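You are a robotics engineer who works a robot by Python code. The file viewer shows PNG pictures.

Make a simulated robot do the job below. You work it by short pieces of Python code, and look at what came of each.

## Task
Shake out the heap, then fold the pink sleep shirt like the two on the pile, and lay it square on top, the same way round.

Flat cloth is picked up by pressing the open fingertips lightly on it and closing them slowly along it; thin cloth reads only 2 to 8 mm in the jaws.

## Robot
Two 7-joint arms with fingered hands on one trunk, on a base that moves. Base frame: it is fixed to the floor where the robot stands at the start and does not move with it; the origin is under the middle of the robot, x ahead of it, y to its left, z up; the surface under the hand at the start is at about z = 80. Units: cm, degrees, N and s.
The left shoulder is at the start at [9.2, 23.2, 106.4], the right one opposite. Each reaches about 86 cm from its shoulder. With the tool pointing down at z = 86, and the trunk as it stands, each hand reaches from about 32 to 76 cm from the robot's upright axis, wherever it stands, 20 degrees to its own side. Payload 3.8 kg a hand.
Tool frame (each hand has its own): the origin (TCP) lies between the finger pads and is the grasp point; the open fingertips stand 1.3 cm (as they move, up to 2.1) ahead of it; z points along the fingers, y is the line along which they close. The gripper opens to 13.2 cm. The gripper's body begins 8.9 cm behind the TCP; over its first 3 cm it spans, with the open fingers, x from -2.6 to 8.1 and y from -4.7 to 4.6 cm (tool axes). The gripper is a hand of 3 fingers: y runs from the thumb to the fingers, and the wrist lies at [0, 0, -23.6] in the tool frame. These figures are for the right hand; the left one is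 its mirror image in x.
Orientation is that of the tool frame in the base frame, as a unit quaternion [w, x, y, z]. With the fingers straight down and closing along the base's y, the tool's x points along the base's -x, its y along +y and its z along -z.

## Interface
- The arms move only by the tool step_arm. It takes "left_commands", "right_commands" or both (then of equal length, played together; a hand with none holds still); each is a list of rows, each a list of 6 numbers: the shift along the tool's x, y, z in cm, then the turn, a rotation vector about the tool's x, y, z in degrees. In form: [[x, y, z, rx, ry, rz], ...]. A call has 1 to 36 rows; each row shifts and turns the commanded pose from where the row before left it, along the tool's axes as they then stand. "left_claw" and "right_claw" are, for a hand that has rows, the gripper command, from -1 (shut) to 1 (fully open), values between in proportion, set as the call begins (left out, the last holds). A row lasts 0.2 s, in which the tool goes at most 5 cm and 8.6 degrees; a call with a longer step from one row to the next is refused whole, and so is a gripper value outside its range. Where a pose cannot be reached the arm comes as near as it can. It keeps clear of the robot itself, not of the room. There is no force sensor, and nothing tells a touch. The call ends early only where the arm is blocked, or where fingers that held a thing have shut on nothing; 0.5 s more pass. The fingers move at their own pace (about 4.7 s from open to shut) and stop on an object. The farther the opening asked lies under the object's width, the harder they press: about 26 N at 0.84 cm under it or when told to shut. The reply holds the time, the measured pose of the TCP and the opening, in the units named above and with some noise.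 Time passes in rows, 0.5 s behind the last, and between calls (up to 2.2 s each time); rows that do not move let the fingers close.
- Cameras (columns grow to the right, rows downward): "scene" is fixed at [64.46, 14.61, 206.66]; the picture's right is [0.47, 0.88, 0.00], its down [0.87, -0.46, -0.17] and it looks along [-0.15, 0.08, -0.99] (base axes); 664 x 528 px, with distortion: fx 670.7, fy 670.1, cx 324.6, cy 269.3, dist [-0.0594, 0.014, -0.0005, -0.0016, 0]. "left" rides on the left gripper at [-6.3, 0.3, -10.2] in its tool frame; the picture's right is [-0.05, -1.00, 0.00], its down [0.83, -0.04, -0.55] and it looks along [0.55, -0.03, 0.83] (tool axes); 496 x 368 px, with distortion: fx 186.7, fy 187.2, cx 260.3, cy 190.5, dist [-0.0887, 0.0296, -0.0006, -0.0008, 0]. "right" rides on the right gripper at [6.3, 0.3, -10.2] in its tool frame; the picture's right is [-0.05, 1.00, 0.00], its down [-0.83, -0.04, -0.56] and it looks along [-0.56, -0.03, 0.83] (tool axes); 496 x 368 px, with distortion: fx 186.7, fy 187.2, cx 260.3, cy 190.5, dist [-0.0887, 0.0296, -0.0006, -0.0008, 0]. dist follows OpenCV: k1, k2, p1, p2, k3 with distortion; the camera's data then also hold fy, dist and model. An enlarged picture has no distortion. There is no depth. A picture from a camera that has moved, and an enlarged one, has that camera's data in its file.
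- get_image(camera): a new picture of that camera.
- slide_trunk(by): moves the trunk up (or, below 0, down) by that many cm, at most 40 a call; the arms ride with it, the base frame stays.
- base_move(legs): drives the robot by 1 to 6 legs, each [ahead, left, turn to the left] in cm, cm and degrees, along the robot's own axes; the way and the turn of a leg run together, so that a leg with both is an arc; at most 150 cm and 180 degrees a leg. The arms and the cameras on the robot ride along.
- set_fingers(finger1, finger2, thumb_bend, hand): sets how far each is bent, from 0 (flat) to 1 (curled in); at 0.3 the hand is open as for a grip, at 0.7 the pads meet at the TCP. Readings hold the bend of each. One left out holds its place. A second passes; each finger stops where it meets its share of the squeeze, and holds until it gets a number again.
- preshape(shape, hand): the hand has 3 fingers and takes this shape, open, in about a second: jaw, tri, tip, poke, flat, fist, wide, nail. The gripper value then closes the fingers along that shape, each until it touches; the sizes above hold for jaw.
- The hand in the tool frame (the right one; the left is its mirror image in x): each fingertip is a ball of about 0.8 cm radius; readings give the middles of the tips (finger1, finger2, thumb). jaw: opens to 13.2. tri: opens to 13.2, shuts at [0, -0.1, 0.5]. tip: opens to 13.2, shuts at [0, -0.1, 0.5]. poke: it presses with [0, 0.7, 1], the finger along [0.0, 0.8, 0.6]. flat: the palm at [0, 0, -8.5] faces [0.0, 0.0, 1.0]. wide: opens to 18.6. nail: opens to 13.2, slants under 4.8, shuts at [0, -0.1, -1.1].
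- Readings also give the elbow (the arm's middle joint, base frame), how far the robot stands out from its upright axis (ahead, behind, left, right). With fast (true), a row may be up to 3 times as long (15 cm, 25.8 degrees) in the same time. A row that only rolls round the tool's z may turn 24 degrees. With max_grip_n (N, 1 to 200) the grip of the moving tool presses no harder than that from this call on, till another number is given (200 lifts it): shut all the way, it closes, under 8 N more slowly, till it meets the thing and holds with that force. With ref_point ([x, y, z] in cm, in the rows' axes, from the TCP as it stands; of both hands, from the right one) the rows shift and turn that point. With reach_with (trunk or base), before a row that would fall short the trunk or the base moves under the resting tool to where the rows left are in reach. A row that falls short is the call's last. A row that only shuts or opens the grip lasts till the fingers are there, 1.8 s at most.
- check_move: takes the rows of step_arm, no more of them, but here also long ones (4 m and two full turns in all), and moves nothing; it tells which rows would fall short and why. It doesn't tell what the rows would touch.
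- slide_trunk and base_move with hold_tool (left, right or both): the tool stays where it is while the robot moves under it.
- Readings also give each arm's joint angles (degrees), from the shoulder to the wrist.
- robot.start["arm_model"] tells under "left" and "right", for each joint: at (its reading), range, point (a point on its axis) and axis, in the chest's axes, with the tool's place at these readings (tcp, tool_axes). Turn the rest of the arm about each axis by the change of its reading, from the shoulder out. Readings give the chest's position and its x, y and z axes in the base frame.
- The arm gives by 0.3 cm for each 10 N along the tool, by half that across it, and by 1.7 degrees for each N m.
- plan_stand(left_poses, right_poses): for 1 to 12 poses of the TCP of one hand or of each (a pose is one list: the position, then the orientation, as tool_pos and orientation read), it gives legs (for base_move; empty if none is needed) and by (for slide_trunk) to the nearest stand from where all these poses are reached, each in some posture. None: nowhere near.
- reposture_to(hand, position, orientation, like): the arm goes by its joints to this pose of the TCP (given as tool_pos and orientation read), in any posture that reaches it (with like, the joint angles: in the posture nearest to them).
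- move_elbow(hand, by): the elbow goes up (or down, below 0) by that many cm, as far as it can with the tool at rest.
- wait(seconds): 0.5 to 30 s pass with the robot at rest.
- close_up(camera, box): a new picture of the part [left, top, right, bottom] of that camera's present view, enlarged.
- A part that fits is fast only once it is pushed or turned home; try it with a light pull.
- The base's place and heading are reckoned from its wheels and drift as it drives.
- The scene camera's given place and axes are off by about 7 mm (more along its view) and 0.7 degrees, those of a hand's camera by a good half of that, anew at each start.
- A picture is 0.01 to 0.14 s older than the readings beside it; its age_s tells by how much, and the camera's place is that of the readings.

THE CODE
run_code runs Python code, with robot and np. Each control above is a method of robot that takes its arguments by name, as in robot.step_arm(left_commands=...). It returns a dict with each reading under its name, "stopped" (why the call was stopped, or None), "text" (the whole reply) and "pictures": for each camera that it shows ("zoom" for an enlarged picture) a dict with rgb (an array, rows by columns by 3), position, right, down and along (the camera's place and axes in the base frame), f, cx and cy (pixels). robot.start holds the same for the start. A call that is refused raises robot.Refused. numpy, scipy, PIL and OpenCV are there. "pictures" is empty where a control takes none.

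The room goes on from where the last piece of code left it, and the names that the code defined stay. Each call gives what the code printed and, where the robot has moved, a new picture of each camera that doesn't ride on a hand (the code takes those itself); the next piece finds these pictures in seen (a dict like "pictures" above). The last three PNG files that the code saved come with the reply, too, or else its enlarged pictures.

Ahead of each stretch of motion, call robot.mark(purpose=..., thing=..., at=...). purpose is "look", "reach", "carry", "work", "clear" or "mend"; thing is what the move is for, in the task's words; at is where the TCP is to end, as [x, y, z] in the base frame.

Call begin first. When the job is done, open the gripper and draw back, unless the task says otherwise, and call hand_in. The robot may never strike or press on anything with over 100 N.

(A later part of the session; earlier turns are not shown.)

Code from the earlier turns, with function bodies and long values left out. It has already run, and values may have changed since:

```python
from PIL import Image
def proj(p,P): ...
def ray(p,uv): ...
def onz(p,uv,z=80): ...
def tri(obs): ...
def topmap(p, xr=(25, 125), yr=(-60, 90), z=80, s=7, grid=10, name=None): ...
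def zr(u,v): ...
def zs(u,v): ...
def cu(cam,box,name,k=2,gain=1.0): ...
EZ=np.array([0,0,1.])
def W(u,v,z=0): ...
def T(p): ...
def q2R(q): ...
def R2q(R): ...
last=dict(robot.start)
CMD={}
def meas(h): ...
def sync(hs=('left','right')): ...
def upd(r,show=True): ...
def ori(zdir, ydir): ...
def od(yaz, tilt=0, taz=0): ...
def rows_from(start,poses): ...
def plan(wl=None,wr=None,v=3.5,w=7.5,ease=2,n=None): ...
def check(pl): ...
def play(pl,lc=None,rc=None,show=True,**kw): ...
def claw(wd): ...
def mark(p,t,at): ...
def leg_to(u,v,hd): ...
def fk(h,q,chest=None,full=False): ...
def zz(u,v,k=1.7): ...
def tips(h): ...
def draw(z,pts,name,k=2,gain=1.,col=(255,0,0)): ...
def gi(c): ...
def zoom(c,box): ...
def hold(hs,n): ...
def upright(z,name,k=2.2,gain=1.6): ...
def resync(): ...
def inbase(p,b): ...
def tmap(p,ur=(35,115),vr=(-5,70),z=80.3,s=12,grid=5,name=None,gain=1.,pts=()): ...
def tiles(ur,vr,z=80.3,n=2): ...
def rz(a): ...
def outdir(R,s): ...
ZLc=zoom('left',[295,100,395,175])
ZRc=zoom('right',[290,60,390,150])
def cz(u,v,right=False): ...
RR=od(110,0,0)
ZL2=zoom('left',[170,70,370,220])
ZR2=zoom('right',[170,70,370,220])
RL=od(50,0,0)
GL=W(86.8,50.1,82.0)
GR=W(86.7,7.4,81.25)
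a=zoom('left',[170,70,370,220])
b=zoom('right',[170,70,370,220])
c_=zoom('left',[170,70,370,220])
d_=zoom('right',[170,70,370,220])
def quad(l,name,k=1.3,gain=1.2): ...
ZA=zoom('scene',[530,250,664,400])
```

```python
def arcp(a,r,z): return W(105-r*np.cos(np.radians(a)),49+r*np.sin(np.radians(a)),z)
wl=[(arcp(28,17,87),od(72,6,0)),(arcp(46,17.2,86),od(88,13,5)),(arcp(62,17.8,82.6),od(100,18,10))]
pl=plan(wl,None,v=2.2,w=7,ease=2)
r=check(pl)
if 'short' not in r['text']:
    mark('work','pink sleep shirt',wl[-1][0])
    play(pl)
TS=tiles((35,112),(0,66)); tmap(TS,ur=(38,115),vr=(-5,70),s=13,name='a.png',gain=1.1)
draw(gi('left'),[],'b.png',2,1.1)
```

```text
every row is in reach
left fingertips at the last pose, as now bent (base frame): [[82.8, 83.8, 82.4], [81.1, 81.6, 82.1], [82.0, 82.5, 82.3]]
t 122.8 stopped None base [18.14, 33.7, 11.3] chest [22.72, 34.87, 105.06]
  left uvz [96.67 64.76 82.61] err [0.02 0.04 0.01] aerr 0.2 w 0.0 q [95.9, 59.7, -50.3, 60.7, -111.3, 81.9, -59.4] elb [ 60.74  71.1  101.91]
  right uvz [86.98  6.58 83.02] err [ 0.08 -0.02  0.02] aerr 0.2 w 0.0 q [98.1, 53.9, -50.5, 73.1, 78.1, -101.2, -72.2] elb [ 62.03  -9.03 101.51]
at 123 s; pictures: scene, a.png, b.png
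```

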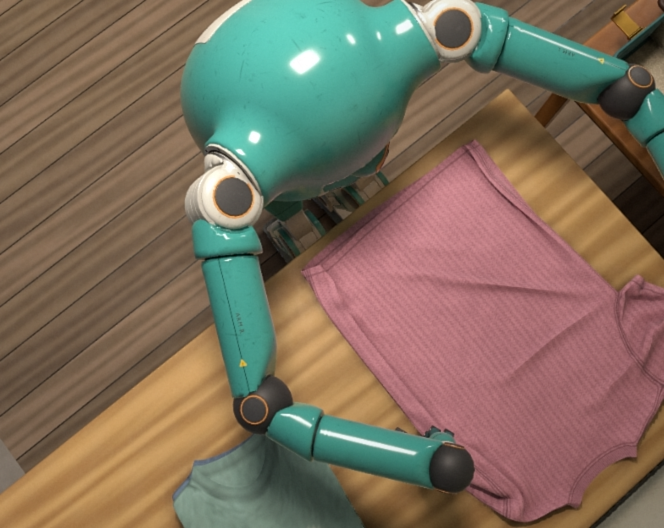

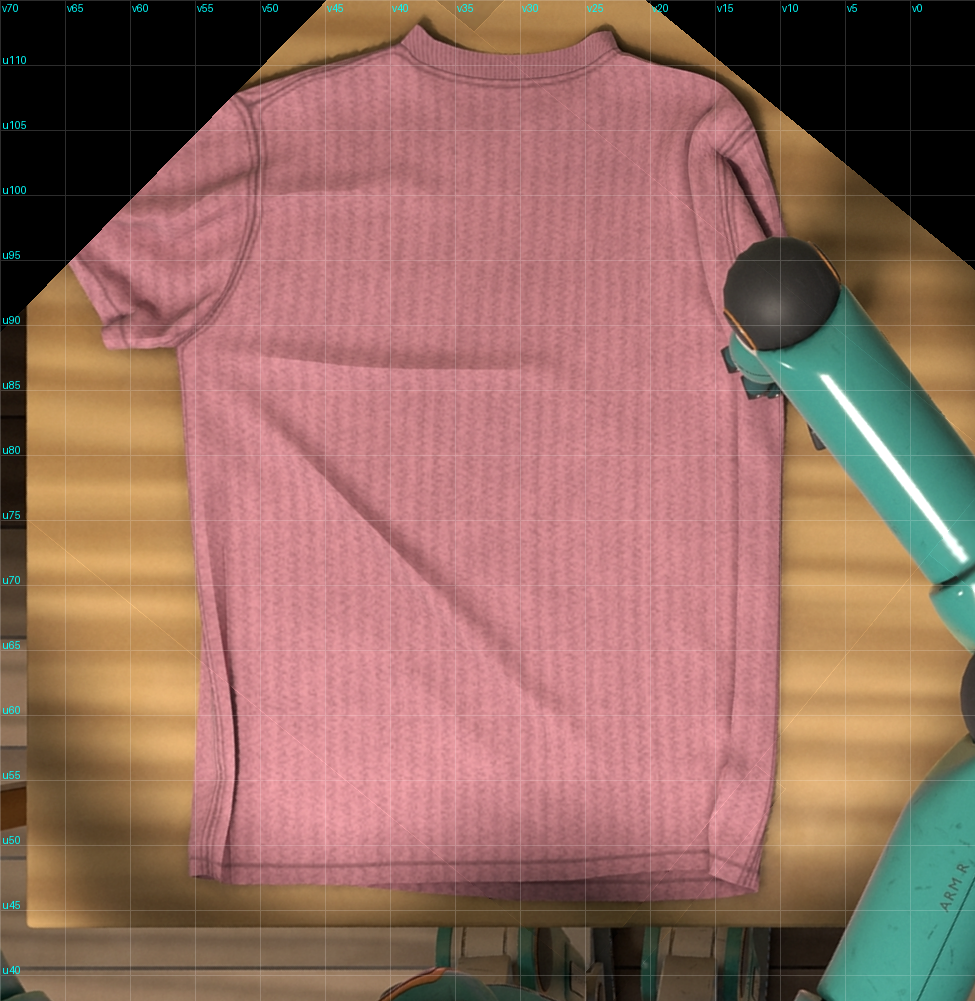

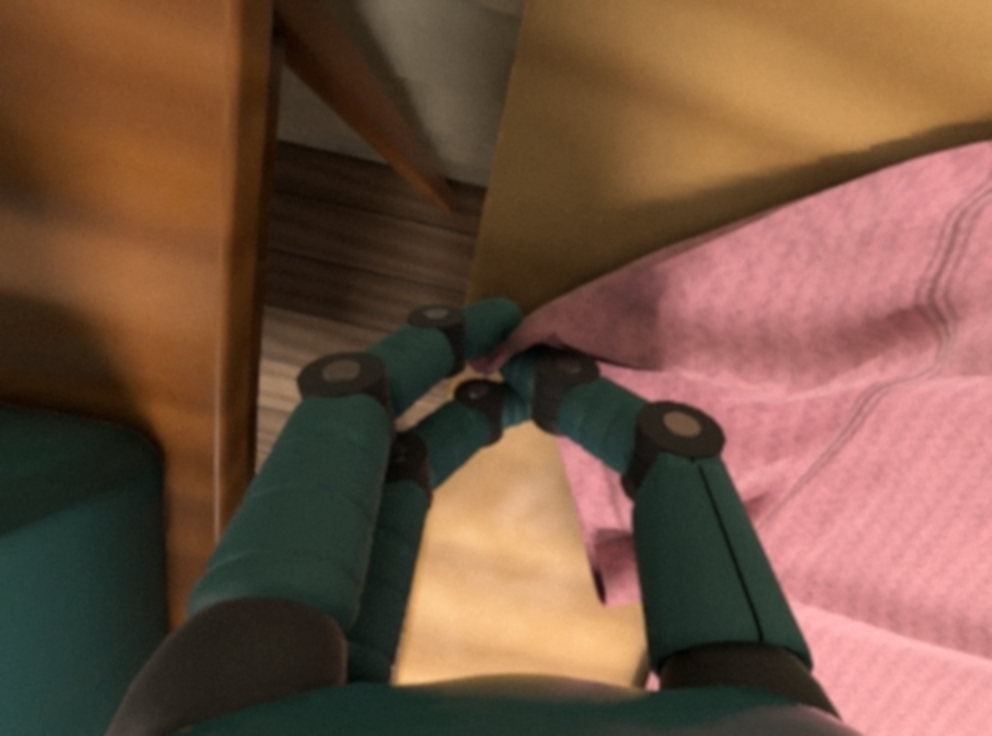

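```python
mark('work','pink sleep shirt',W(87.5,3.4,84))
pL,RL=CMD['left']
play(plan([(pL+W(-0.6,-0.6,-0.2),RL)],[(W(87.5,3.4,84),RR)],v=1.5,n=5))
TS=tiles((35,112),(0,66)); tmap(TS,ur=(38,115),vr=(-5,70),s=13,name='a.png',gain=1.1)
draw(gi('right'),[],'b.png',2,1.1)
def P7(p,R): return list(map(float,p))+R2q(R)
print(robot.plan_stand(left_poses=[P7(W(50,11.5,81.5),od(90,0,0)),P7(W(50,29,83),od(90,12,180)),P7(W(96,64,81.5),od(90,20,0)),P7(W(96,23,83),od(90,38,-25))],right_poses=[P7(W(87,4,84),od(100,0,0)),P7(W(87,31,84),od(100,20,20)),P7(W(96,39,84),od(100,45,25)),P7(W(50,54,81.5),od(90,0,0)),P7(W(50,36,83),od(90,12,180))]).get('text'))
```

```text
t 124.1 stopped None base [18.14, 33.7, 11.3] chest [22.73, 34.86, 105.06]
  left uvz [96.09 64.18 82.4 ] err [0.05 0.07 0.  ] aerr 0.2 w 0.0 q [95.1, 60.4, -50.3, 63.5, -111.4, 82.1, -57.4] elb [ 60.42  71.47 101.72]
  right uvz [87.57  3.36 84.02] err [ 0.07 -0.04  0.02] aerr 0.1 w 0.0 q [98.3, 56.4, -49.6, 70.7, 78.6, -101.8, -76.8] elb [ 61.49 -10.17 102.18]
legs: []
by: 0.0
at 124 s; pictures: scene, a.png, b.png
```

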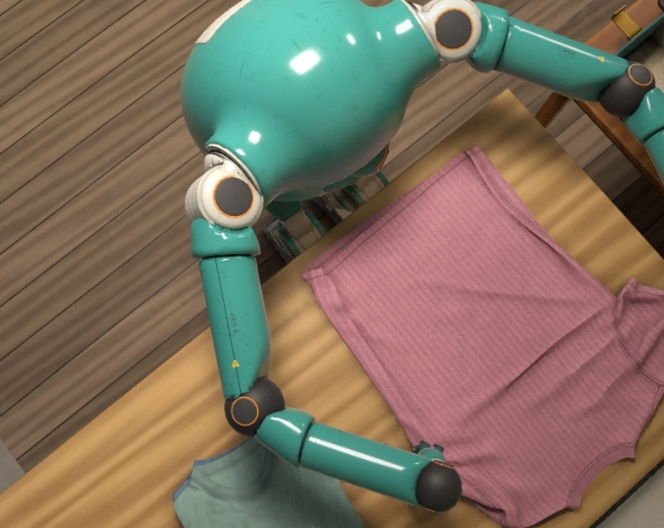

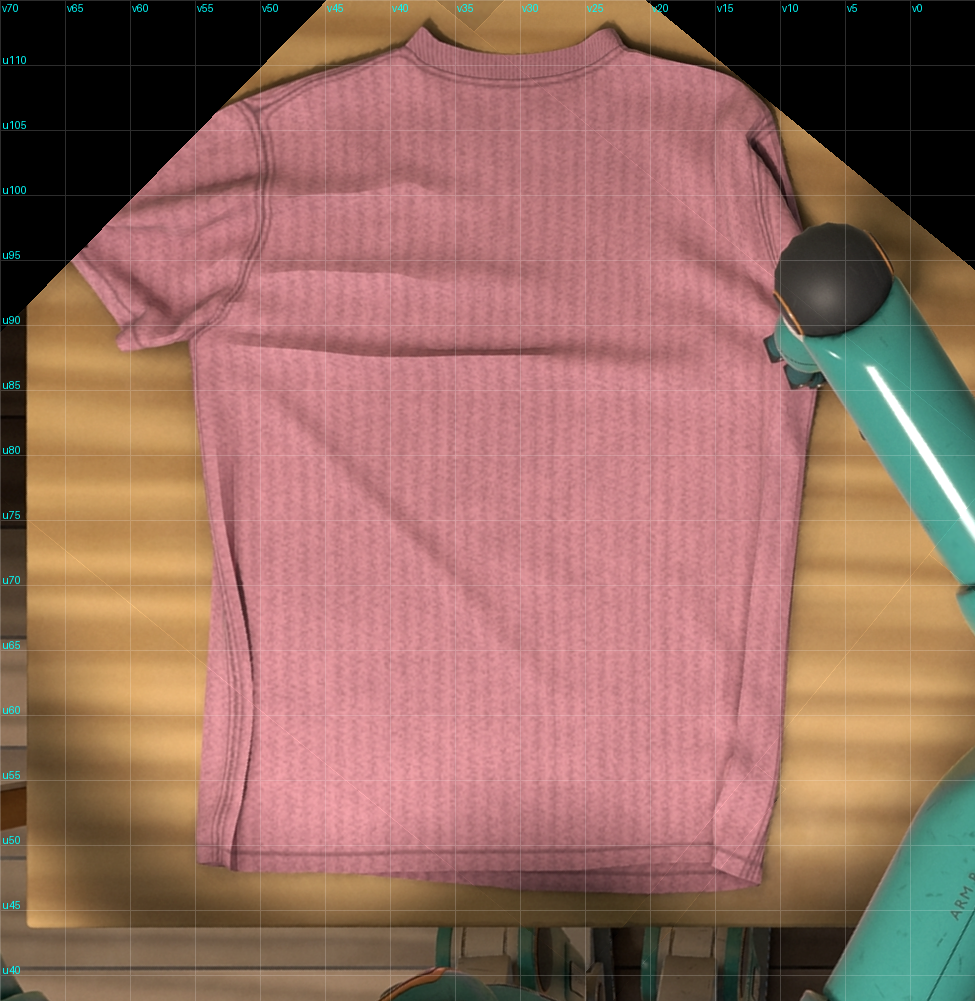

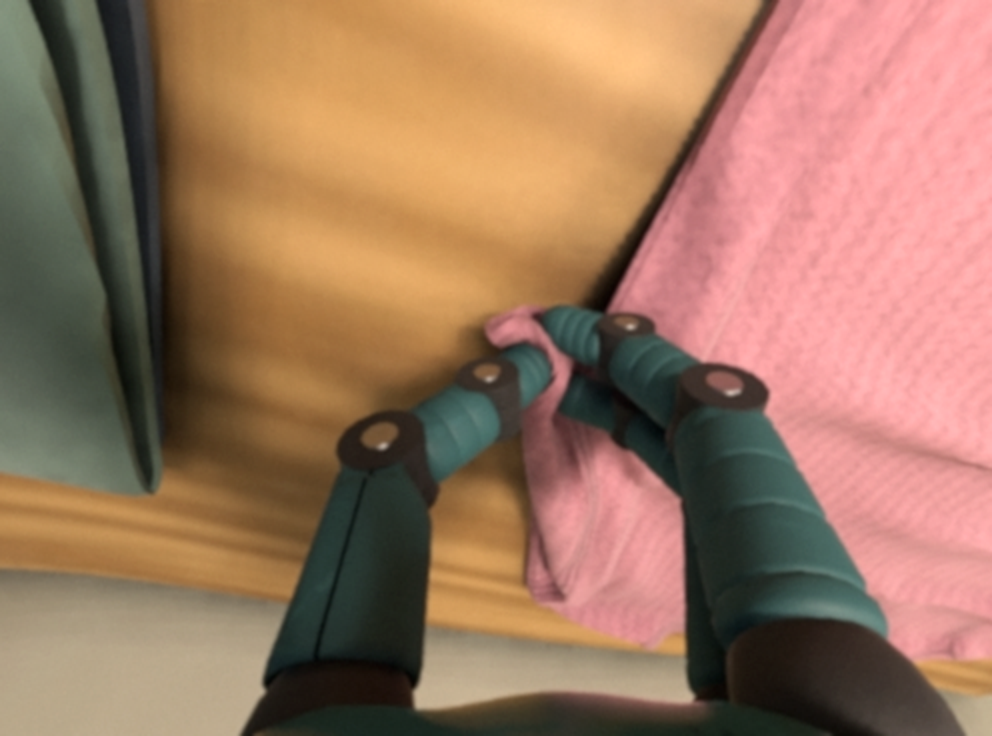

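```python
pL,RL=CMD['left']
RH=od(80,0,0)
wl=[(pL+W(-0.5,0.5,5),RL),(W(72,42,93),od(88,8,0)),(W(54,16,90),od(82,0,0)),(W(51,11.8,87),RH)]
pl=plan(wl,None,v=4.2,w=7,ease=2); pl['left']=[CMD['left']]*4+pl['left']; print(len(pl['left']))
r=check(pl)
pl2=plan(wl+[(W(51,11.8,81.4),RH),(W(51,18,88),od(80,6,180)),(W(51,26,83),od(80,10,180))],None,v=8,w=15,ease=1); r=check(pl2)
```

```text
25
every row is in reach
left fingertips at the last pose, as now bent (base frame): [[48.9, 22.5, 86.3], [46.5, 21.0, 86.8], [47.7, 21.5, 86.6]]
every row is in reach
left fingertips at the last pose, as now bent (base frame): [[45.9, 36.4, 82.1], [43.7, 34.9, 83.0], [44.8, 35.5, 82.6]]
at 124 s; pictures: scene
```

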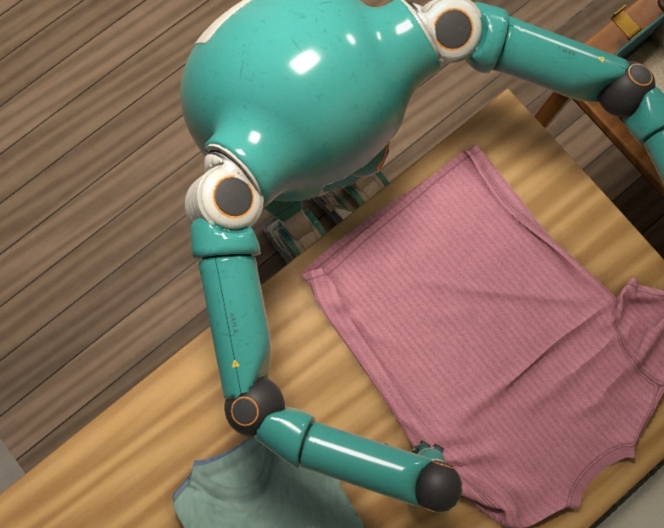

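```python
mark('reach','pink sleep shirt',wl[-1][0])
play(pl,lc=claw(5))
ZL2=zoom('left',[150,50,390,230]); draw(ZL2,[W(51,11.8,80.3),W(51,8.5,80.3),W(51,15.1,80.3)],'a.png',2.2,1.3)
S4=gi('scene')
```

```text
Traceback (most recent call last):
  File "code60", line 3, in <module>
    play(pl,lc=claw(5))
    ~~~~^^^^^^^^^^^^^^^
  File "code6", line 61, in play
    r=robot.step_arm(**a,**kw)
Refused: row 12 steps farther than a row can; nothing moved
at 124 s; pictures: scene
```

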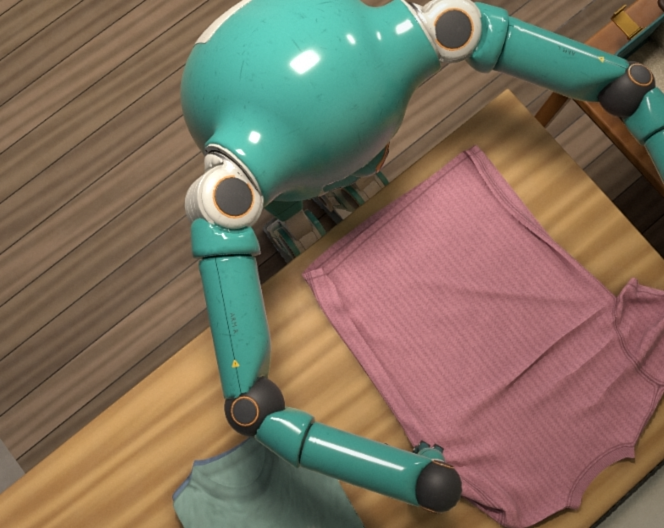

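```python
pl=plan(wl,None,v=3.7,w=7,ease=2); pl['left']=[CMD['left']]*4+pl['left']
mark('reach','pink sleep shirt',wl[-1][0])
play(pl,lc=claw(5))
ZL2=zoom('left',[150,50,390,230]); draw(ZL2,[W(51,11.8,80.3),W(51,8.5,80.3),W(51,15.1,80.3)],'a.png',2.2,1.3)
S4=gi('scene')
```

```text
t 130.8 stopped None base [18.14, 33.7, 11.3] chest [22.72, 34.87, 105.1]
  left uvz [51.08 11.74 86.79] err [ 0.08 -0.06 -0.21] aerr 0.6 w 5.04 q [126.9, 6.7, -69.9, 98.4, -85.5, 93.9, 19.6] elb [ 63.01  38.81 108.41]
  right uvz [87.58  3.41 84.01] err [0.08 0.01 0.01] aerr 0.2 w 0.0 q [99.1, 56.9, -51.5, 70.7, 79.8, -100.8, -76.6] elb [ 61.5  -10.24 102.61]
at 131 s; pictures: scene, a.png
```

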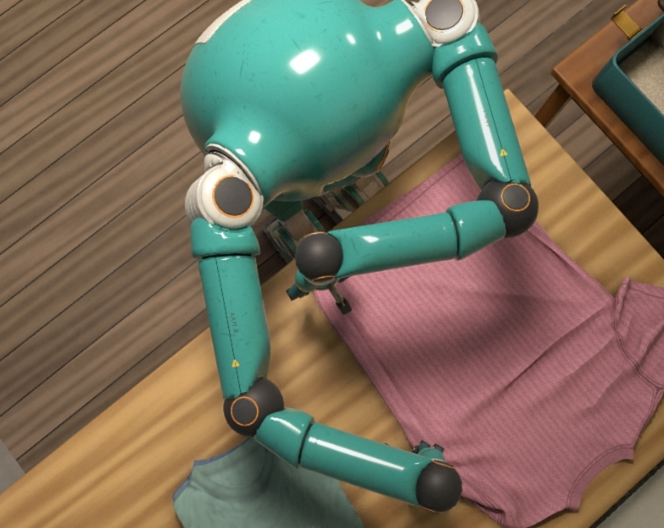

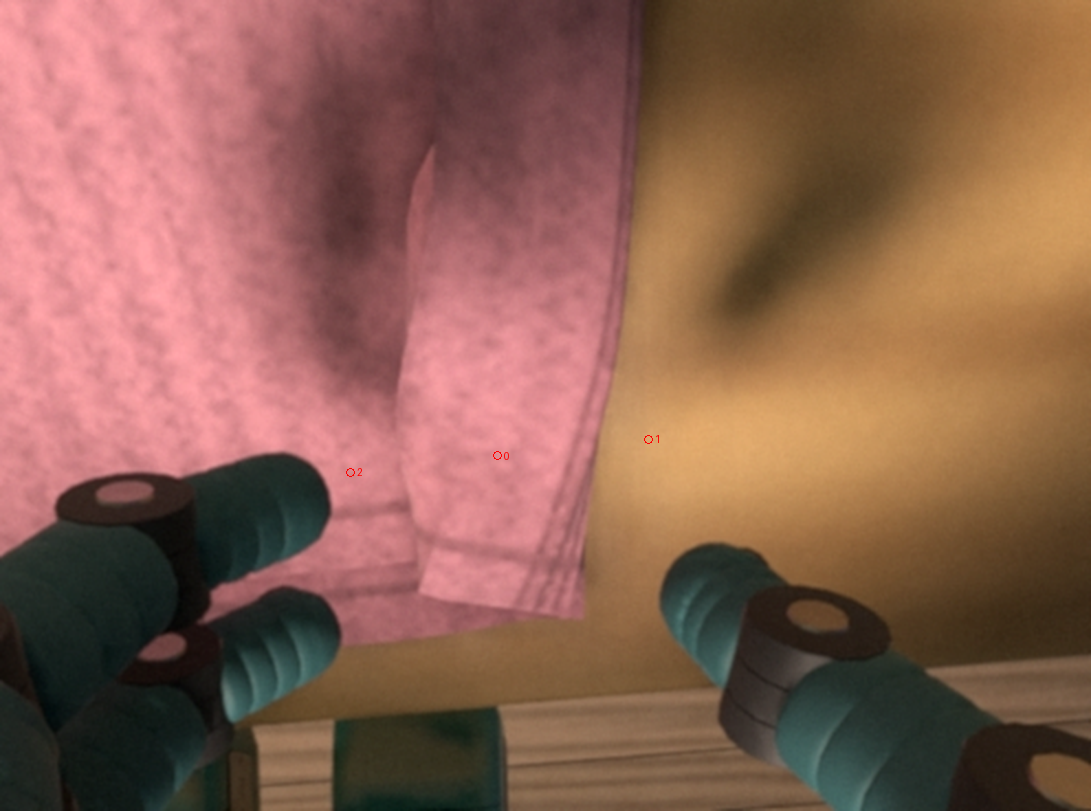

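```python
GL=W(50.6,11.7,81.45)
mark('reach','pink sleep shirt',GL)
play(plan([(GL,RH)],None,v=2,n=5))
a=zoom('left',[170,70,370,220])
```

```text
t 132.2 stopped None base [18.14, 33.7, 11.3] chest [22.7, 34.88, 105.11]
  left uvz [50.73 11.66 81.35] err [ 0.13 -0.04 -0.1 ] aerr 0.6 w 5.06 q [122.4, 5.2, -75.7, 99.1, -90.9, 89.7, 20.3] elb [ 63.    38.71 105.4 ]
  right uvz [87.57  3.39 84.02] err [ 0.07 -0.01  0.02] aerr 0.2 w 0.0 q [99.0, 56.9, -51.5, 70.7, 79.8, -100.8, -76.6] elb [ 61.5  -10.24 102.61]
at 132 s; pictures: scene, 210_zoom.png
```

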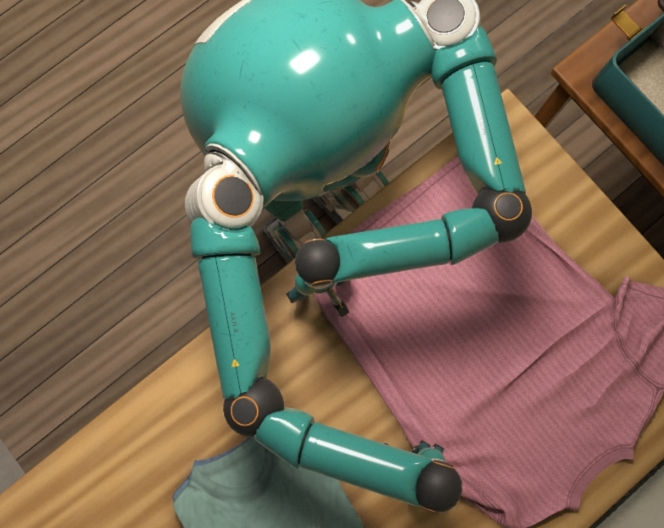

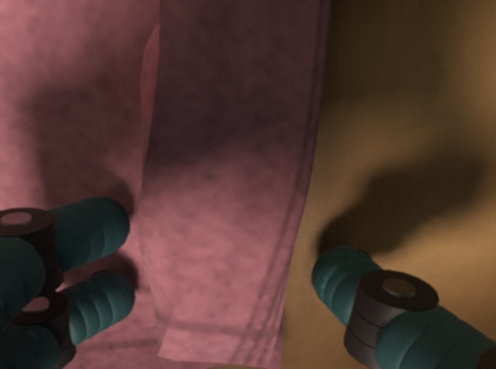

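```python
G2=GL-0.2*EZ
play({'left':[(G2,RH)]*11},lc=-1)
print(last['left_fingertips'])
b=zoom('left',[170,70,370,220]); draw(b,[],'a.png',2,1.6)
def lerp(a,b,t): return a+(b-a)*t
pL,RL=CMD['left'];pR,RR=CMD['right']
wl=[(W(50.7,12.3,85.5),RH),(W(50.8,17.5,88.5),od(80,6,180)),(W(50.9,22,86.5),od(80,10,180)),(W(51,24,84),od(80,10,180))]
wr=[(W(87.8,6.5,89.5),od(108,0,0)),(W(88,16,93.5),od(104,5,30)),(W(88.3,24,89.5),od(100,10,30)),(W(88.4,27.5,85),od(100,12,30))]
pl=plan(wl,wr,v=2.3,w=6,ease=2); r=check(pl)
```

```text
t 134.8 stopped None base [18.14, 33.7, 11.3] chest [22.7, 34.88, 105.1]
  left uvz [50.74 11.7  81.32] err [0.14 0.   0.07] aerr 0.6 w 0.0 q [122.4, 5.2, -75.8, 99.1, -90.9, 89.7, 20.4] elb [ 63.    38.71 105.4 ]
  right uvz [87.57  3.39 84.01] err [ 0.07 -0.01  0.01] aerr 0.2 w 0.0 q [99.0, 56.9, -51.5, 70.7, 79.8, -100.8, -76.6] elb [ 61.5  -10.24 102.61]
[[-1.23, 1.18, 0.49], [1.22, 1.33, 0.49], [-0.01, -0.58, 0.49]]
every row is in reach
left fingertips at the last pose, as now bent (base frame): [[46.4, 34.8, 83.1], [44.0, 34.8, 83.5], [45.2, 33.0, 83.4]]
right fingertips at the last pose, as now bent (base frame): [[79.9, 45.0, 84.1], [82.0, 46.1, 85.1], [81.4, 44.3, 84.6]]
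at 135 s; pictures: scene, a.png
```

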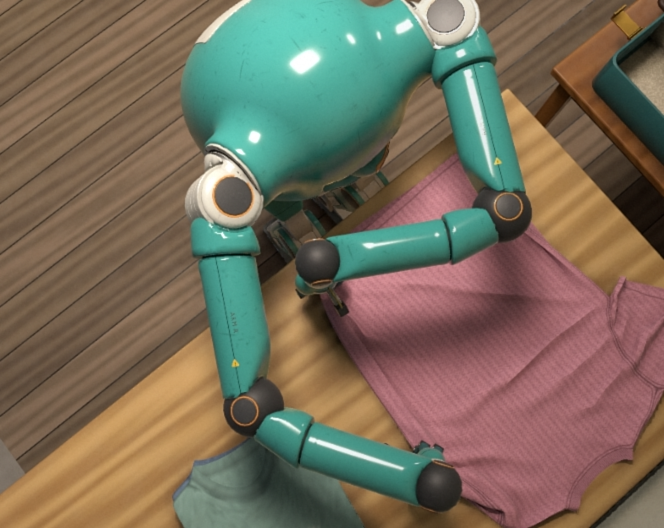

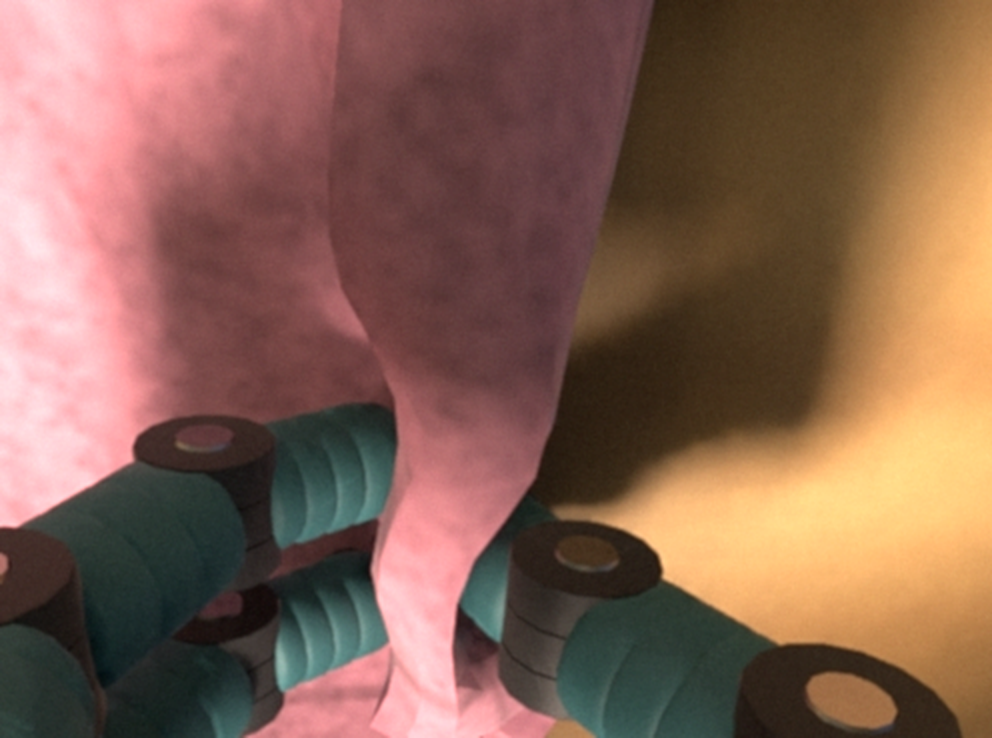

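```python
wl=[(W(50.7,13,84.5),RH),(W(50.8,17.8,87),od(80,6,180)),(W(50.9,21.7,85.7),od(80,10,180)),(W(51,23.7,84),od(80,10,180))]
wr=[(W(87.8,7.5,88.8),od(108,0,0)),(W(88,16.5,92.3),od(104,5,30)),(W(88.3,24,88.8),od(100,10,30)),(W(88.4,27.3,85),od(100,12,30))]
pl=plan(wl,wr,v=2.3,w=6,ease=2)
mark('work','pink sleep shirt',wr[-1][0])
play(pl)
TS=tiles((35,112),(0,66)); tmap(TS,ur=(38,115),vr=(-5,70),s=13,name='a.png',gain=1.1)
L4=gi('left');R4=gi('right');quad([L4,R4],'b.png',1.5,1.1)
```

```text
t 139.2 stopped None base [18.14, 33.7, 11.3] chest [22.73, 34.87, 105.03]
  left uvz [51.06 23.58 83.85] err [ 0.06 -0.12 -0.15] aerr 0.4 w 0.0 q [114.6, 26.4, -69.5, 119.5, -81.3, 91.3, 18.4] elb [ 66.3  51.  104.2]
  right uvz [88.46 27.27 84.95] err [ 0.06 -0.03 -0.05] aerr 0.3 w 0.0 q [108.2, 35.5, -57.5, 71.2, 74.0, -90.9, -44.1] elb [ 65.68   1.95 102.72]
at 139 s; pictures: scene, a.png, b.png
```

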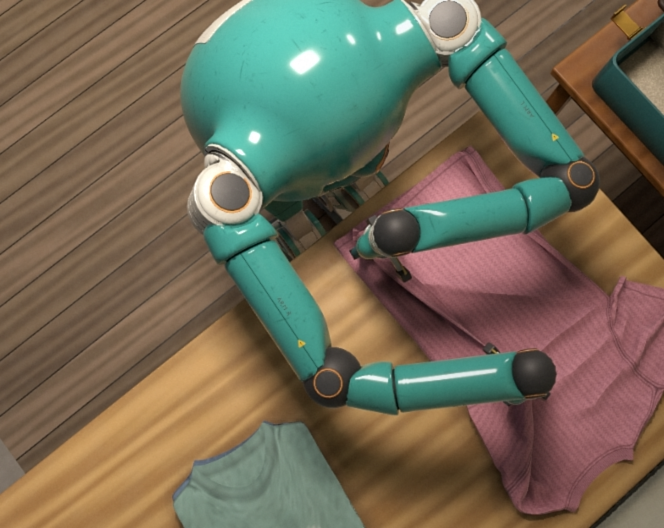

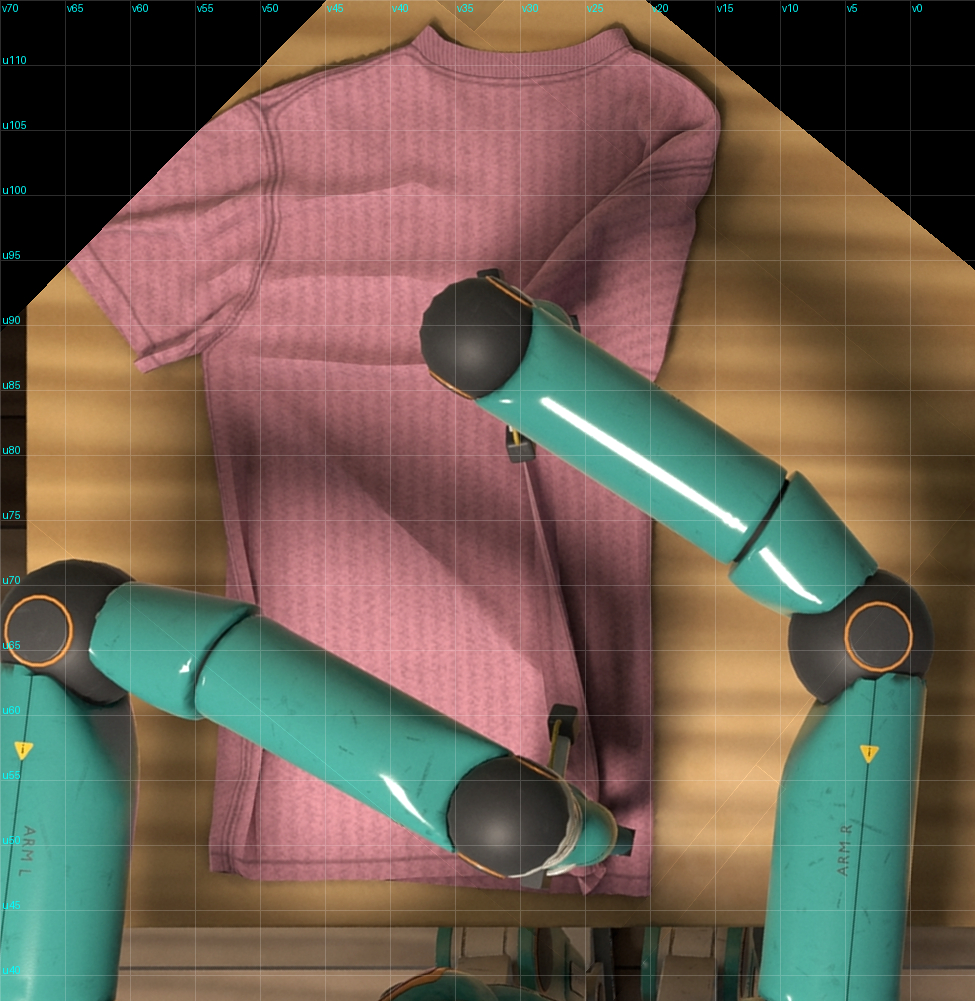

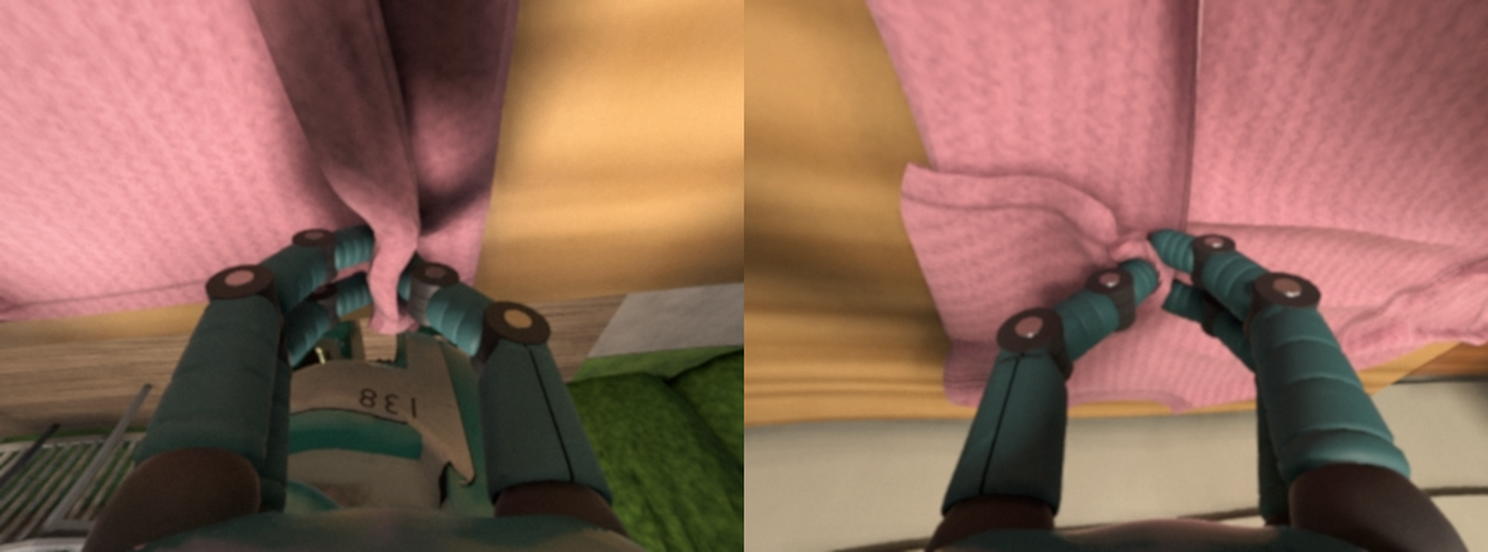

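```python
RL=CMD['left'][1];RR=CMD['right'][1]
wl=[(W(51,23.4,83.5),RL),(W(51,24,82.5),RL)]
wr=[(W(88,23.5,85),RR),(W(88,24.3,83),RR)]
mark('work','pink sleep shirt',wr[-1][0])
play(plan(wl,wr,v=1.3,w=6,ease=1))
TS=tiles((35,112),(0,66)); tmap(TS,ur=(38,115),vr=(-5,70),s=13,name='a.png',gain=1.1)
L4=gi('left');R4=gi('right');quad([L4,R4],'b.png',1.5,1.1)
```

```text
t 140.9 stopped None base [18.14, 33.7, 11.3] chest [22.73, 34.87, 105.04]
  left uvz [51.04 24.   82.32] err [ 0.04  0.   -0.18] aerr 0.4 w 0.0 q [112.9, 26.8, -71.0, 120.3, -83.4, 90.4, 18.2] elb [ 66.29  51.51 103.32]
  right uvz [88.05 24.28 82.99] err [ 0.05 -0.02 -0.01] aerr 0.3 w 0.0 q [104.3, 39.7, -56.8, 76.1, 73.3, -89.8, -44.6] elb [ 65.08  -0.98 101.29]
at 141 s; pictures: scene, a.png, b.png
```

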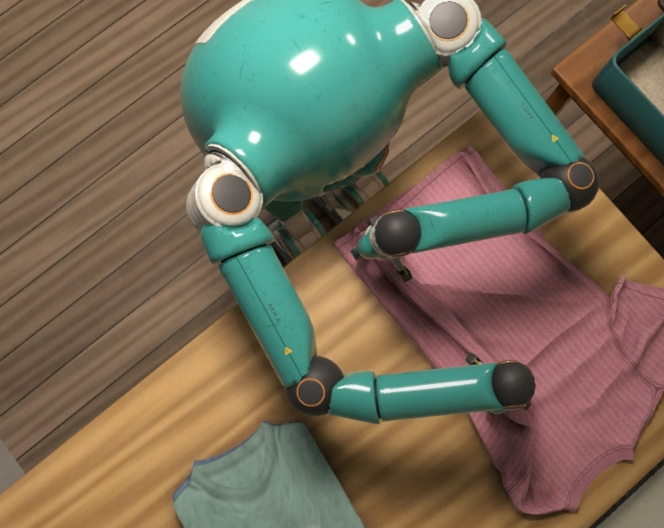

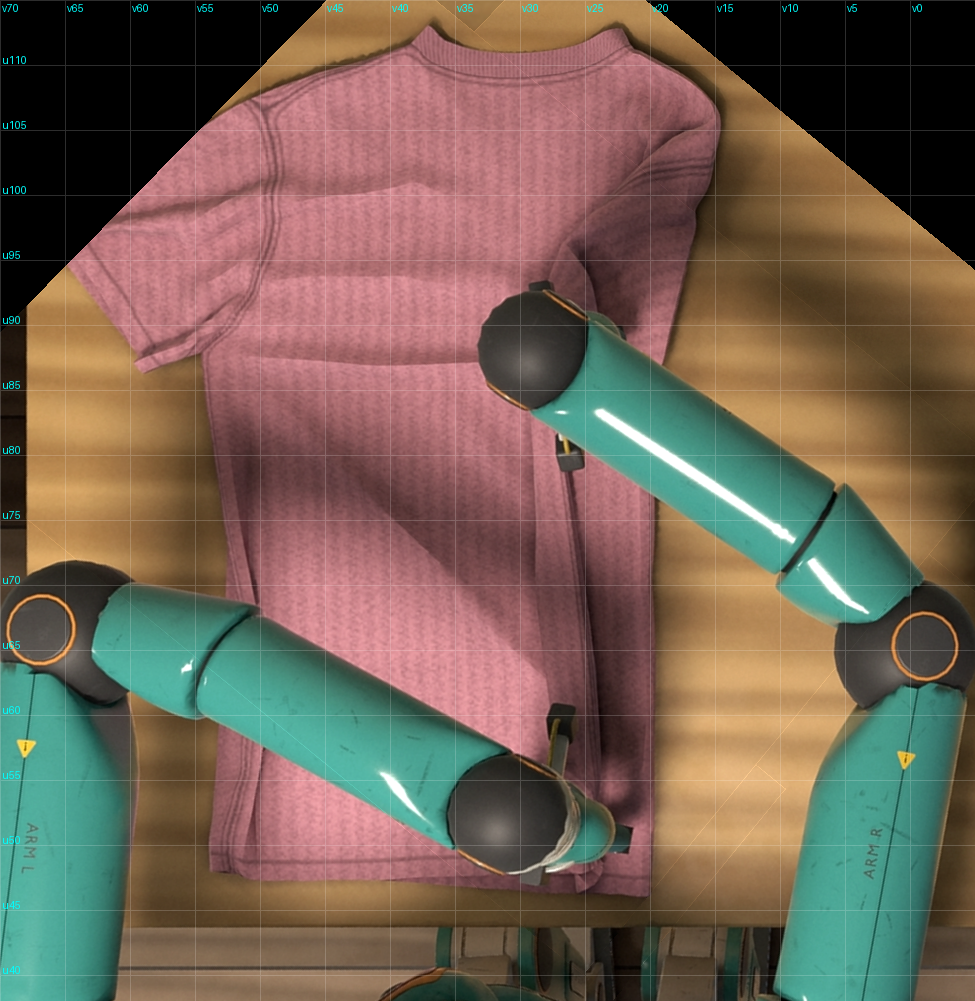

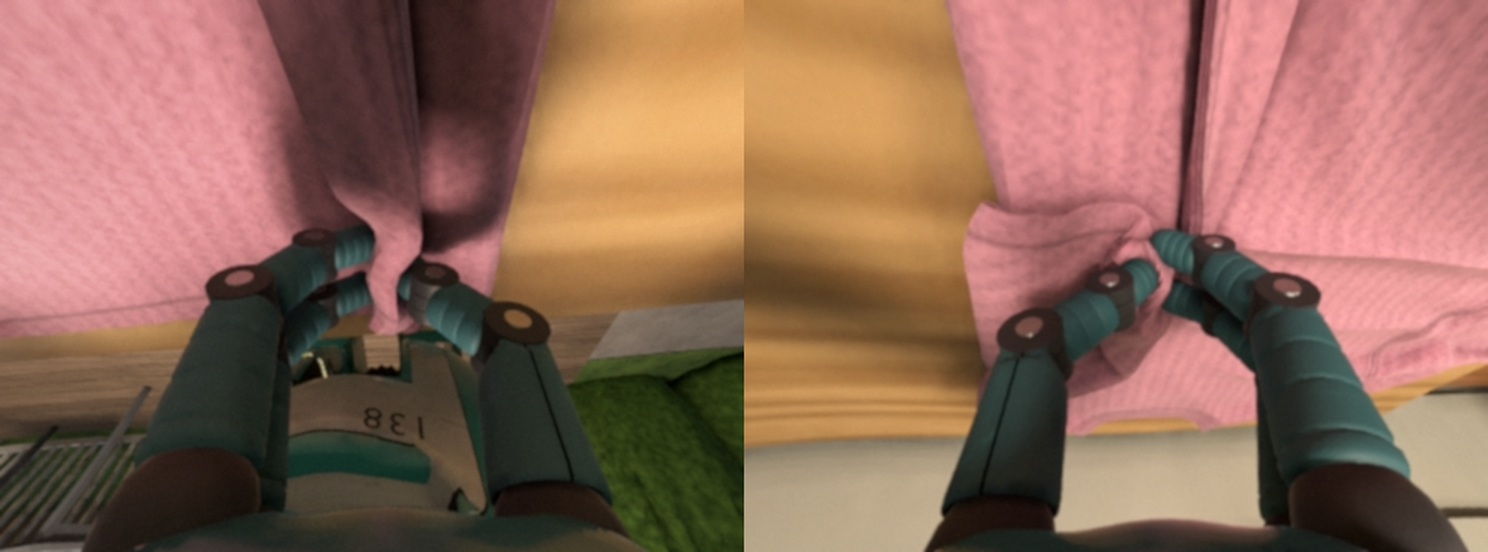

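```python
mark('mend','pink sleep shirt',W(87.6,6.8,84))
wl=[(W(50.9,19,85),od(80,6,180)),(W(50.8,13.8,83.5),od(80,3,180))]
wr=[(W(87.8,16.5,88.5),od(104,6,30)),(W(87.6,6.8,84),od(108,0,0))]
play(plan(wl,wr,v=2.5,w=6,ease=2))
TS=tiles((35,112),(0,66)); tmap(TS,ur=(38,115),vr=(-5,70),s=13,name='a.png',gain=1.1)
L4=gi('left');R4=gi('right');quad([L4,R4],'b.png',1.5,1.1)
```

```text
t 143.7 stopped None base [18.14, 33.7, 11.3] chest [22.73, 34.88, 104.99]
  left uvz [50.79 13.73 83.26] err [-0.01 -0.07 -0.24] aerr 0.2 w 0.0 q [121.8, 9.6, -72.7, 103.0, -87.3, 91.0, 19.7] elb [ 64.09  41.04 105.7 ]
  right uvz [87.67  6.72 83.94] err [ 0.07 -0.08 -0.06] aerr 0.1 w 0.0 q [102.1, 54.5, -55.4, 70.7, 81.5, -99.5, -70.8] elb [ 62.41  -8.71 103.1 ]
at 144 s; pictures: scene, a.png, b.png
```

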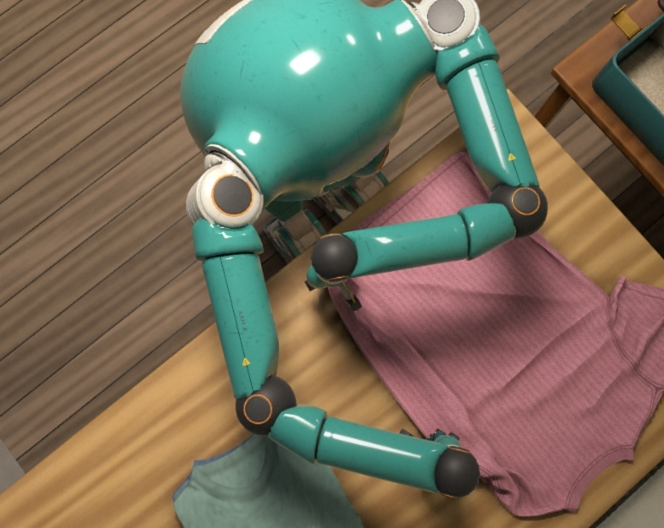

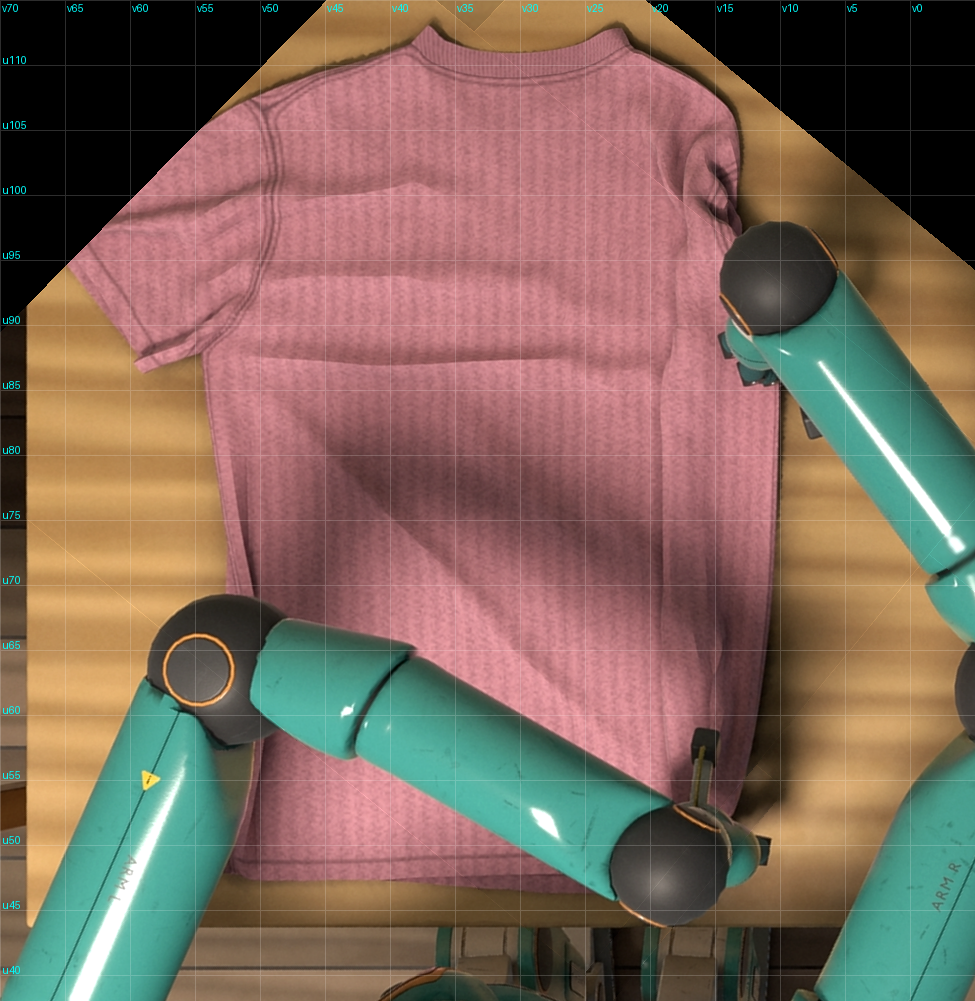

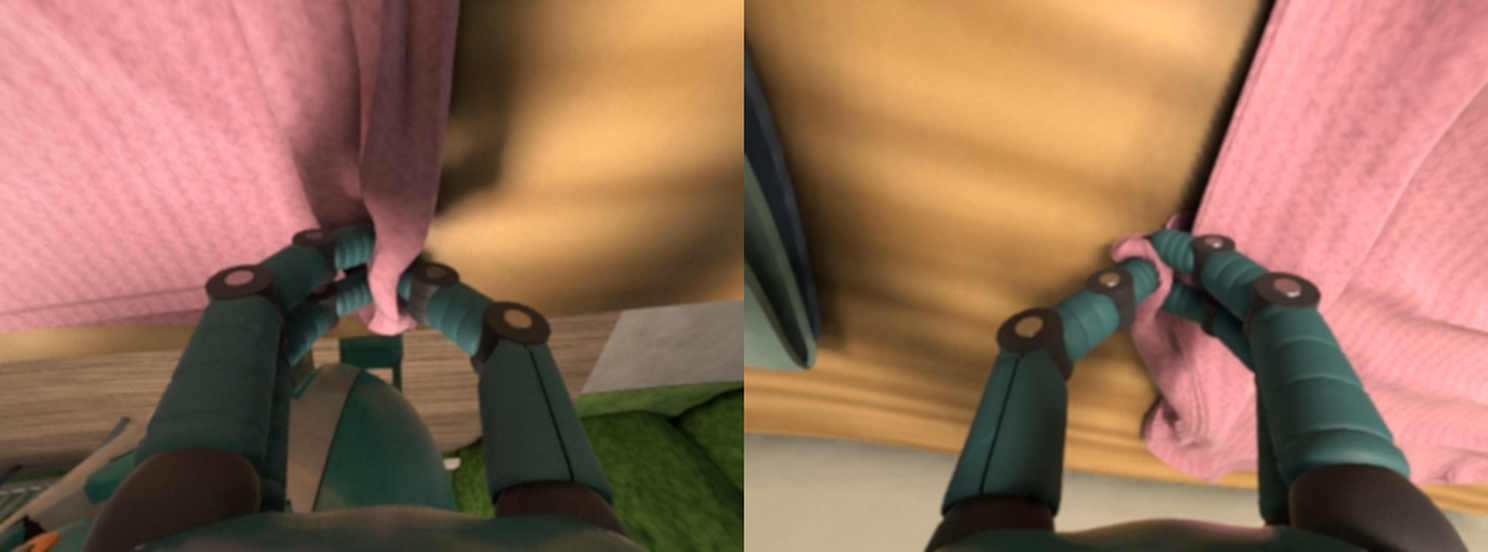

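```python
mark('work','pink sleep shirt',W(88.2,25.2,82.8))
wl=[(W(50.8,12,82.8),od(80,3,180)),(W(50.8,13.5,84.5),od(80,4,180)),(W(50.8,17,85.8),od(80,6,180)),(W(50.9,21,84.6),od(80,10,180)),(W(51,23.6,82.5),od(80,10,180))]
wr=[(W(87.6,4.2,83.3),od(108,0,0)),(W(87.7,8.5,87.8),od(107,0,0)),(W(87.9,14.5,89.5),od(104,5,30)),(W(88.1,21,86.5),od(100,10,30)),(W(88.2,25.2,82.8),od(100,12,30))]
pl=plan(wl,wr,v=2,w=6,ease=2)
print([round(T(p)[1]+p[2],1) for p,R in pl['right']])
play(pl)
TS=tiles((35,112),(0,66)); tmap(TS,ur=(38,115),vr=(-5,70),s=13,name='a.png',gain=1.1)
L4=gi('left');R4=gi('right');quad([L4,R4],'b.png',1.5,1.1)
```

```text
[np.float64(89.8), np.float64(87.8), np.float64(88.2), np.float64(91.3), np.float64(94.9), np.float64(97.6), np.float64(100.3), np.float64(102.7), np.float64(104.7), np.float64(106.0), np.float64(106.8), np.float64(107.4), np.float64(107.9), np.float64(108.1), np.float64(108.0), np.float64(108.0)]
t 147.5 stopped None base [18.14, 33.69, 11.3] chest [22.78, 34.87, 104.91]
  left uvz [50.98 23.57 82.3 ] err [-0.02 -0.03 -0.2 ] aerr 0.5 w 0.0 q [112.8, 26.0, -70.5, 119.6, -83.5, 91.1, 18.5] elb [ 66.3   50.99 102.89]
  right uvz [88.28 25.18 82.81] err [ 0.08 -0.02  0.01] aerr 0.2 w 0.0 q [104.8, 38.1, -56.8, 74.5, 72.6, -89.9, -44.1] elb [ 65.29   0.01 101.1 ]
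at 150 s; pictures: scene, a.png, b.png
```

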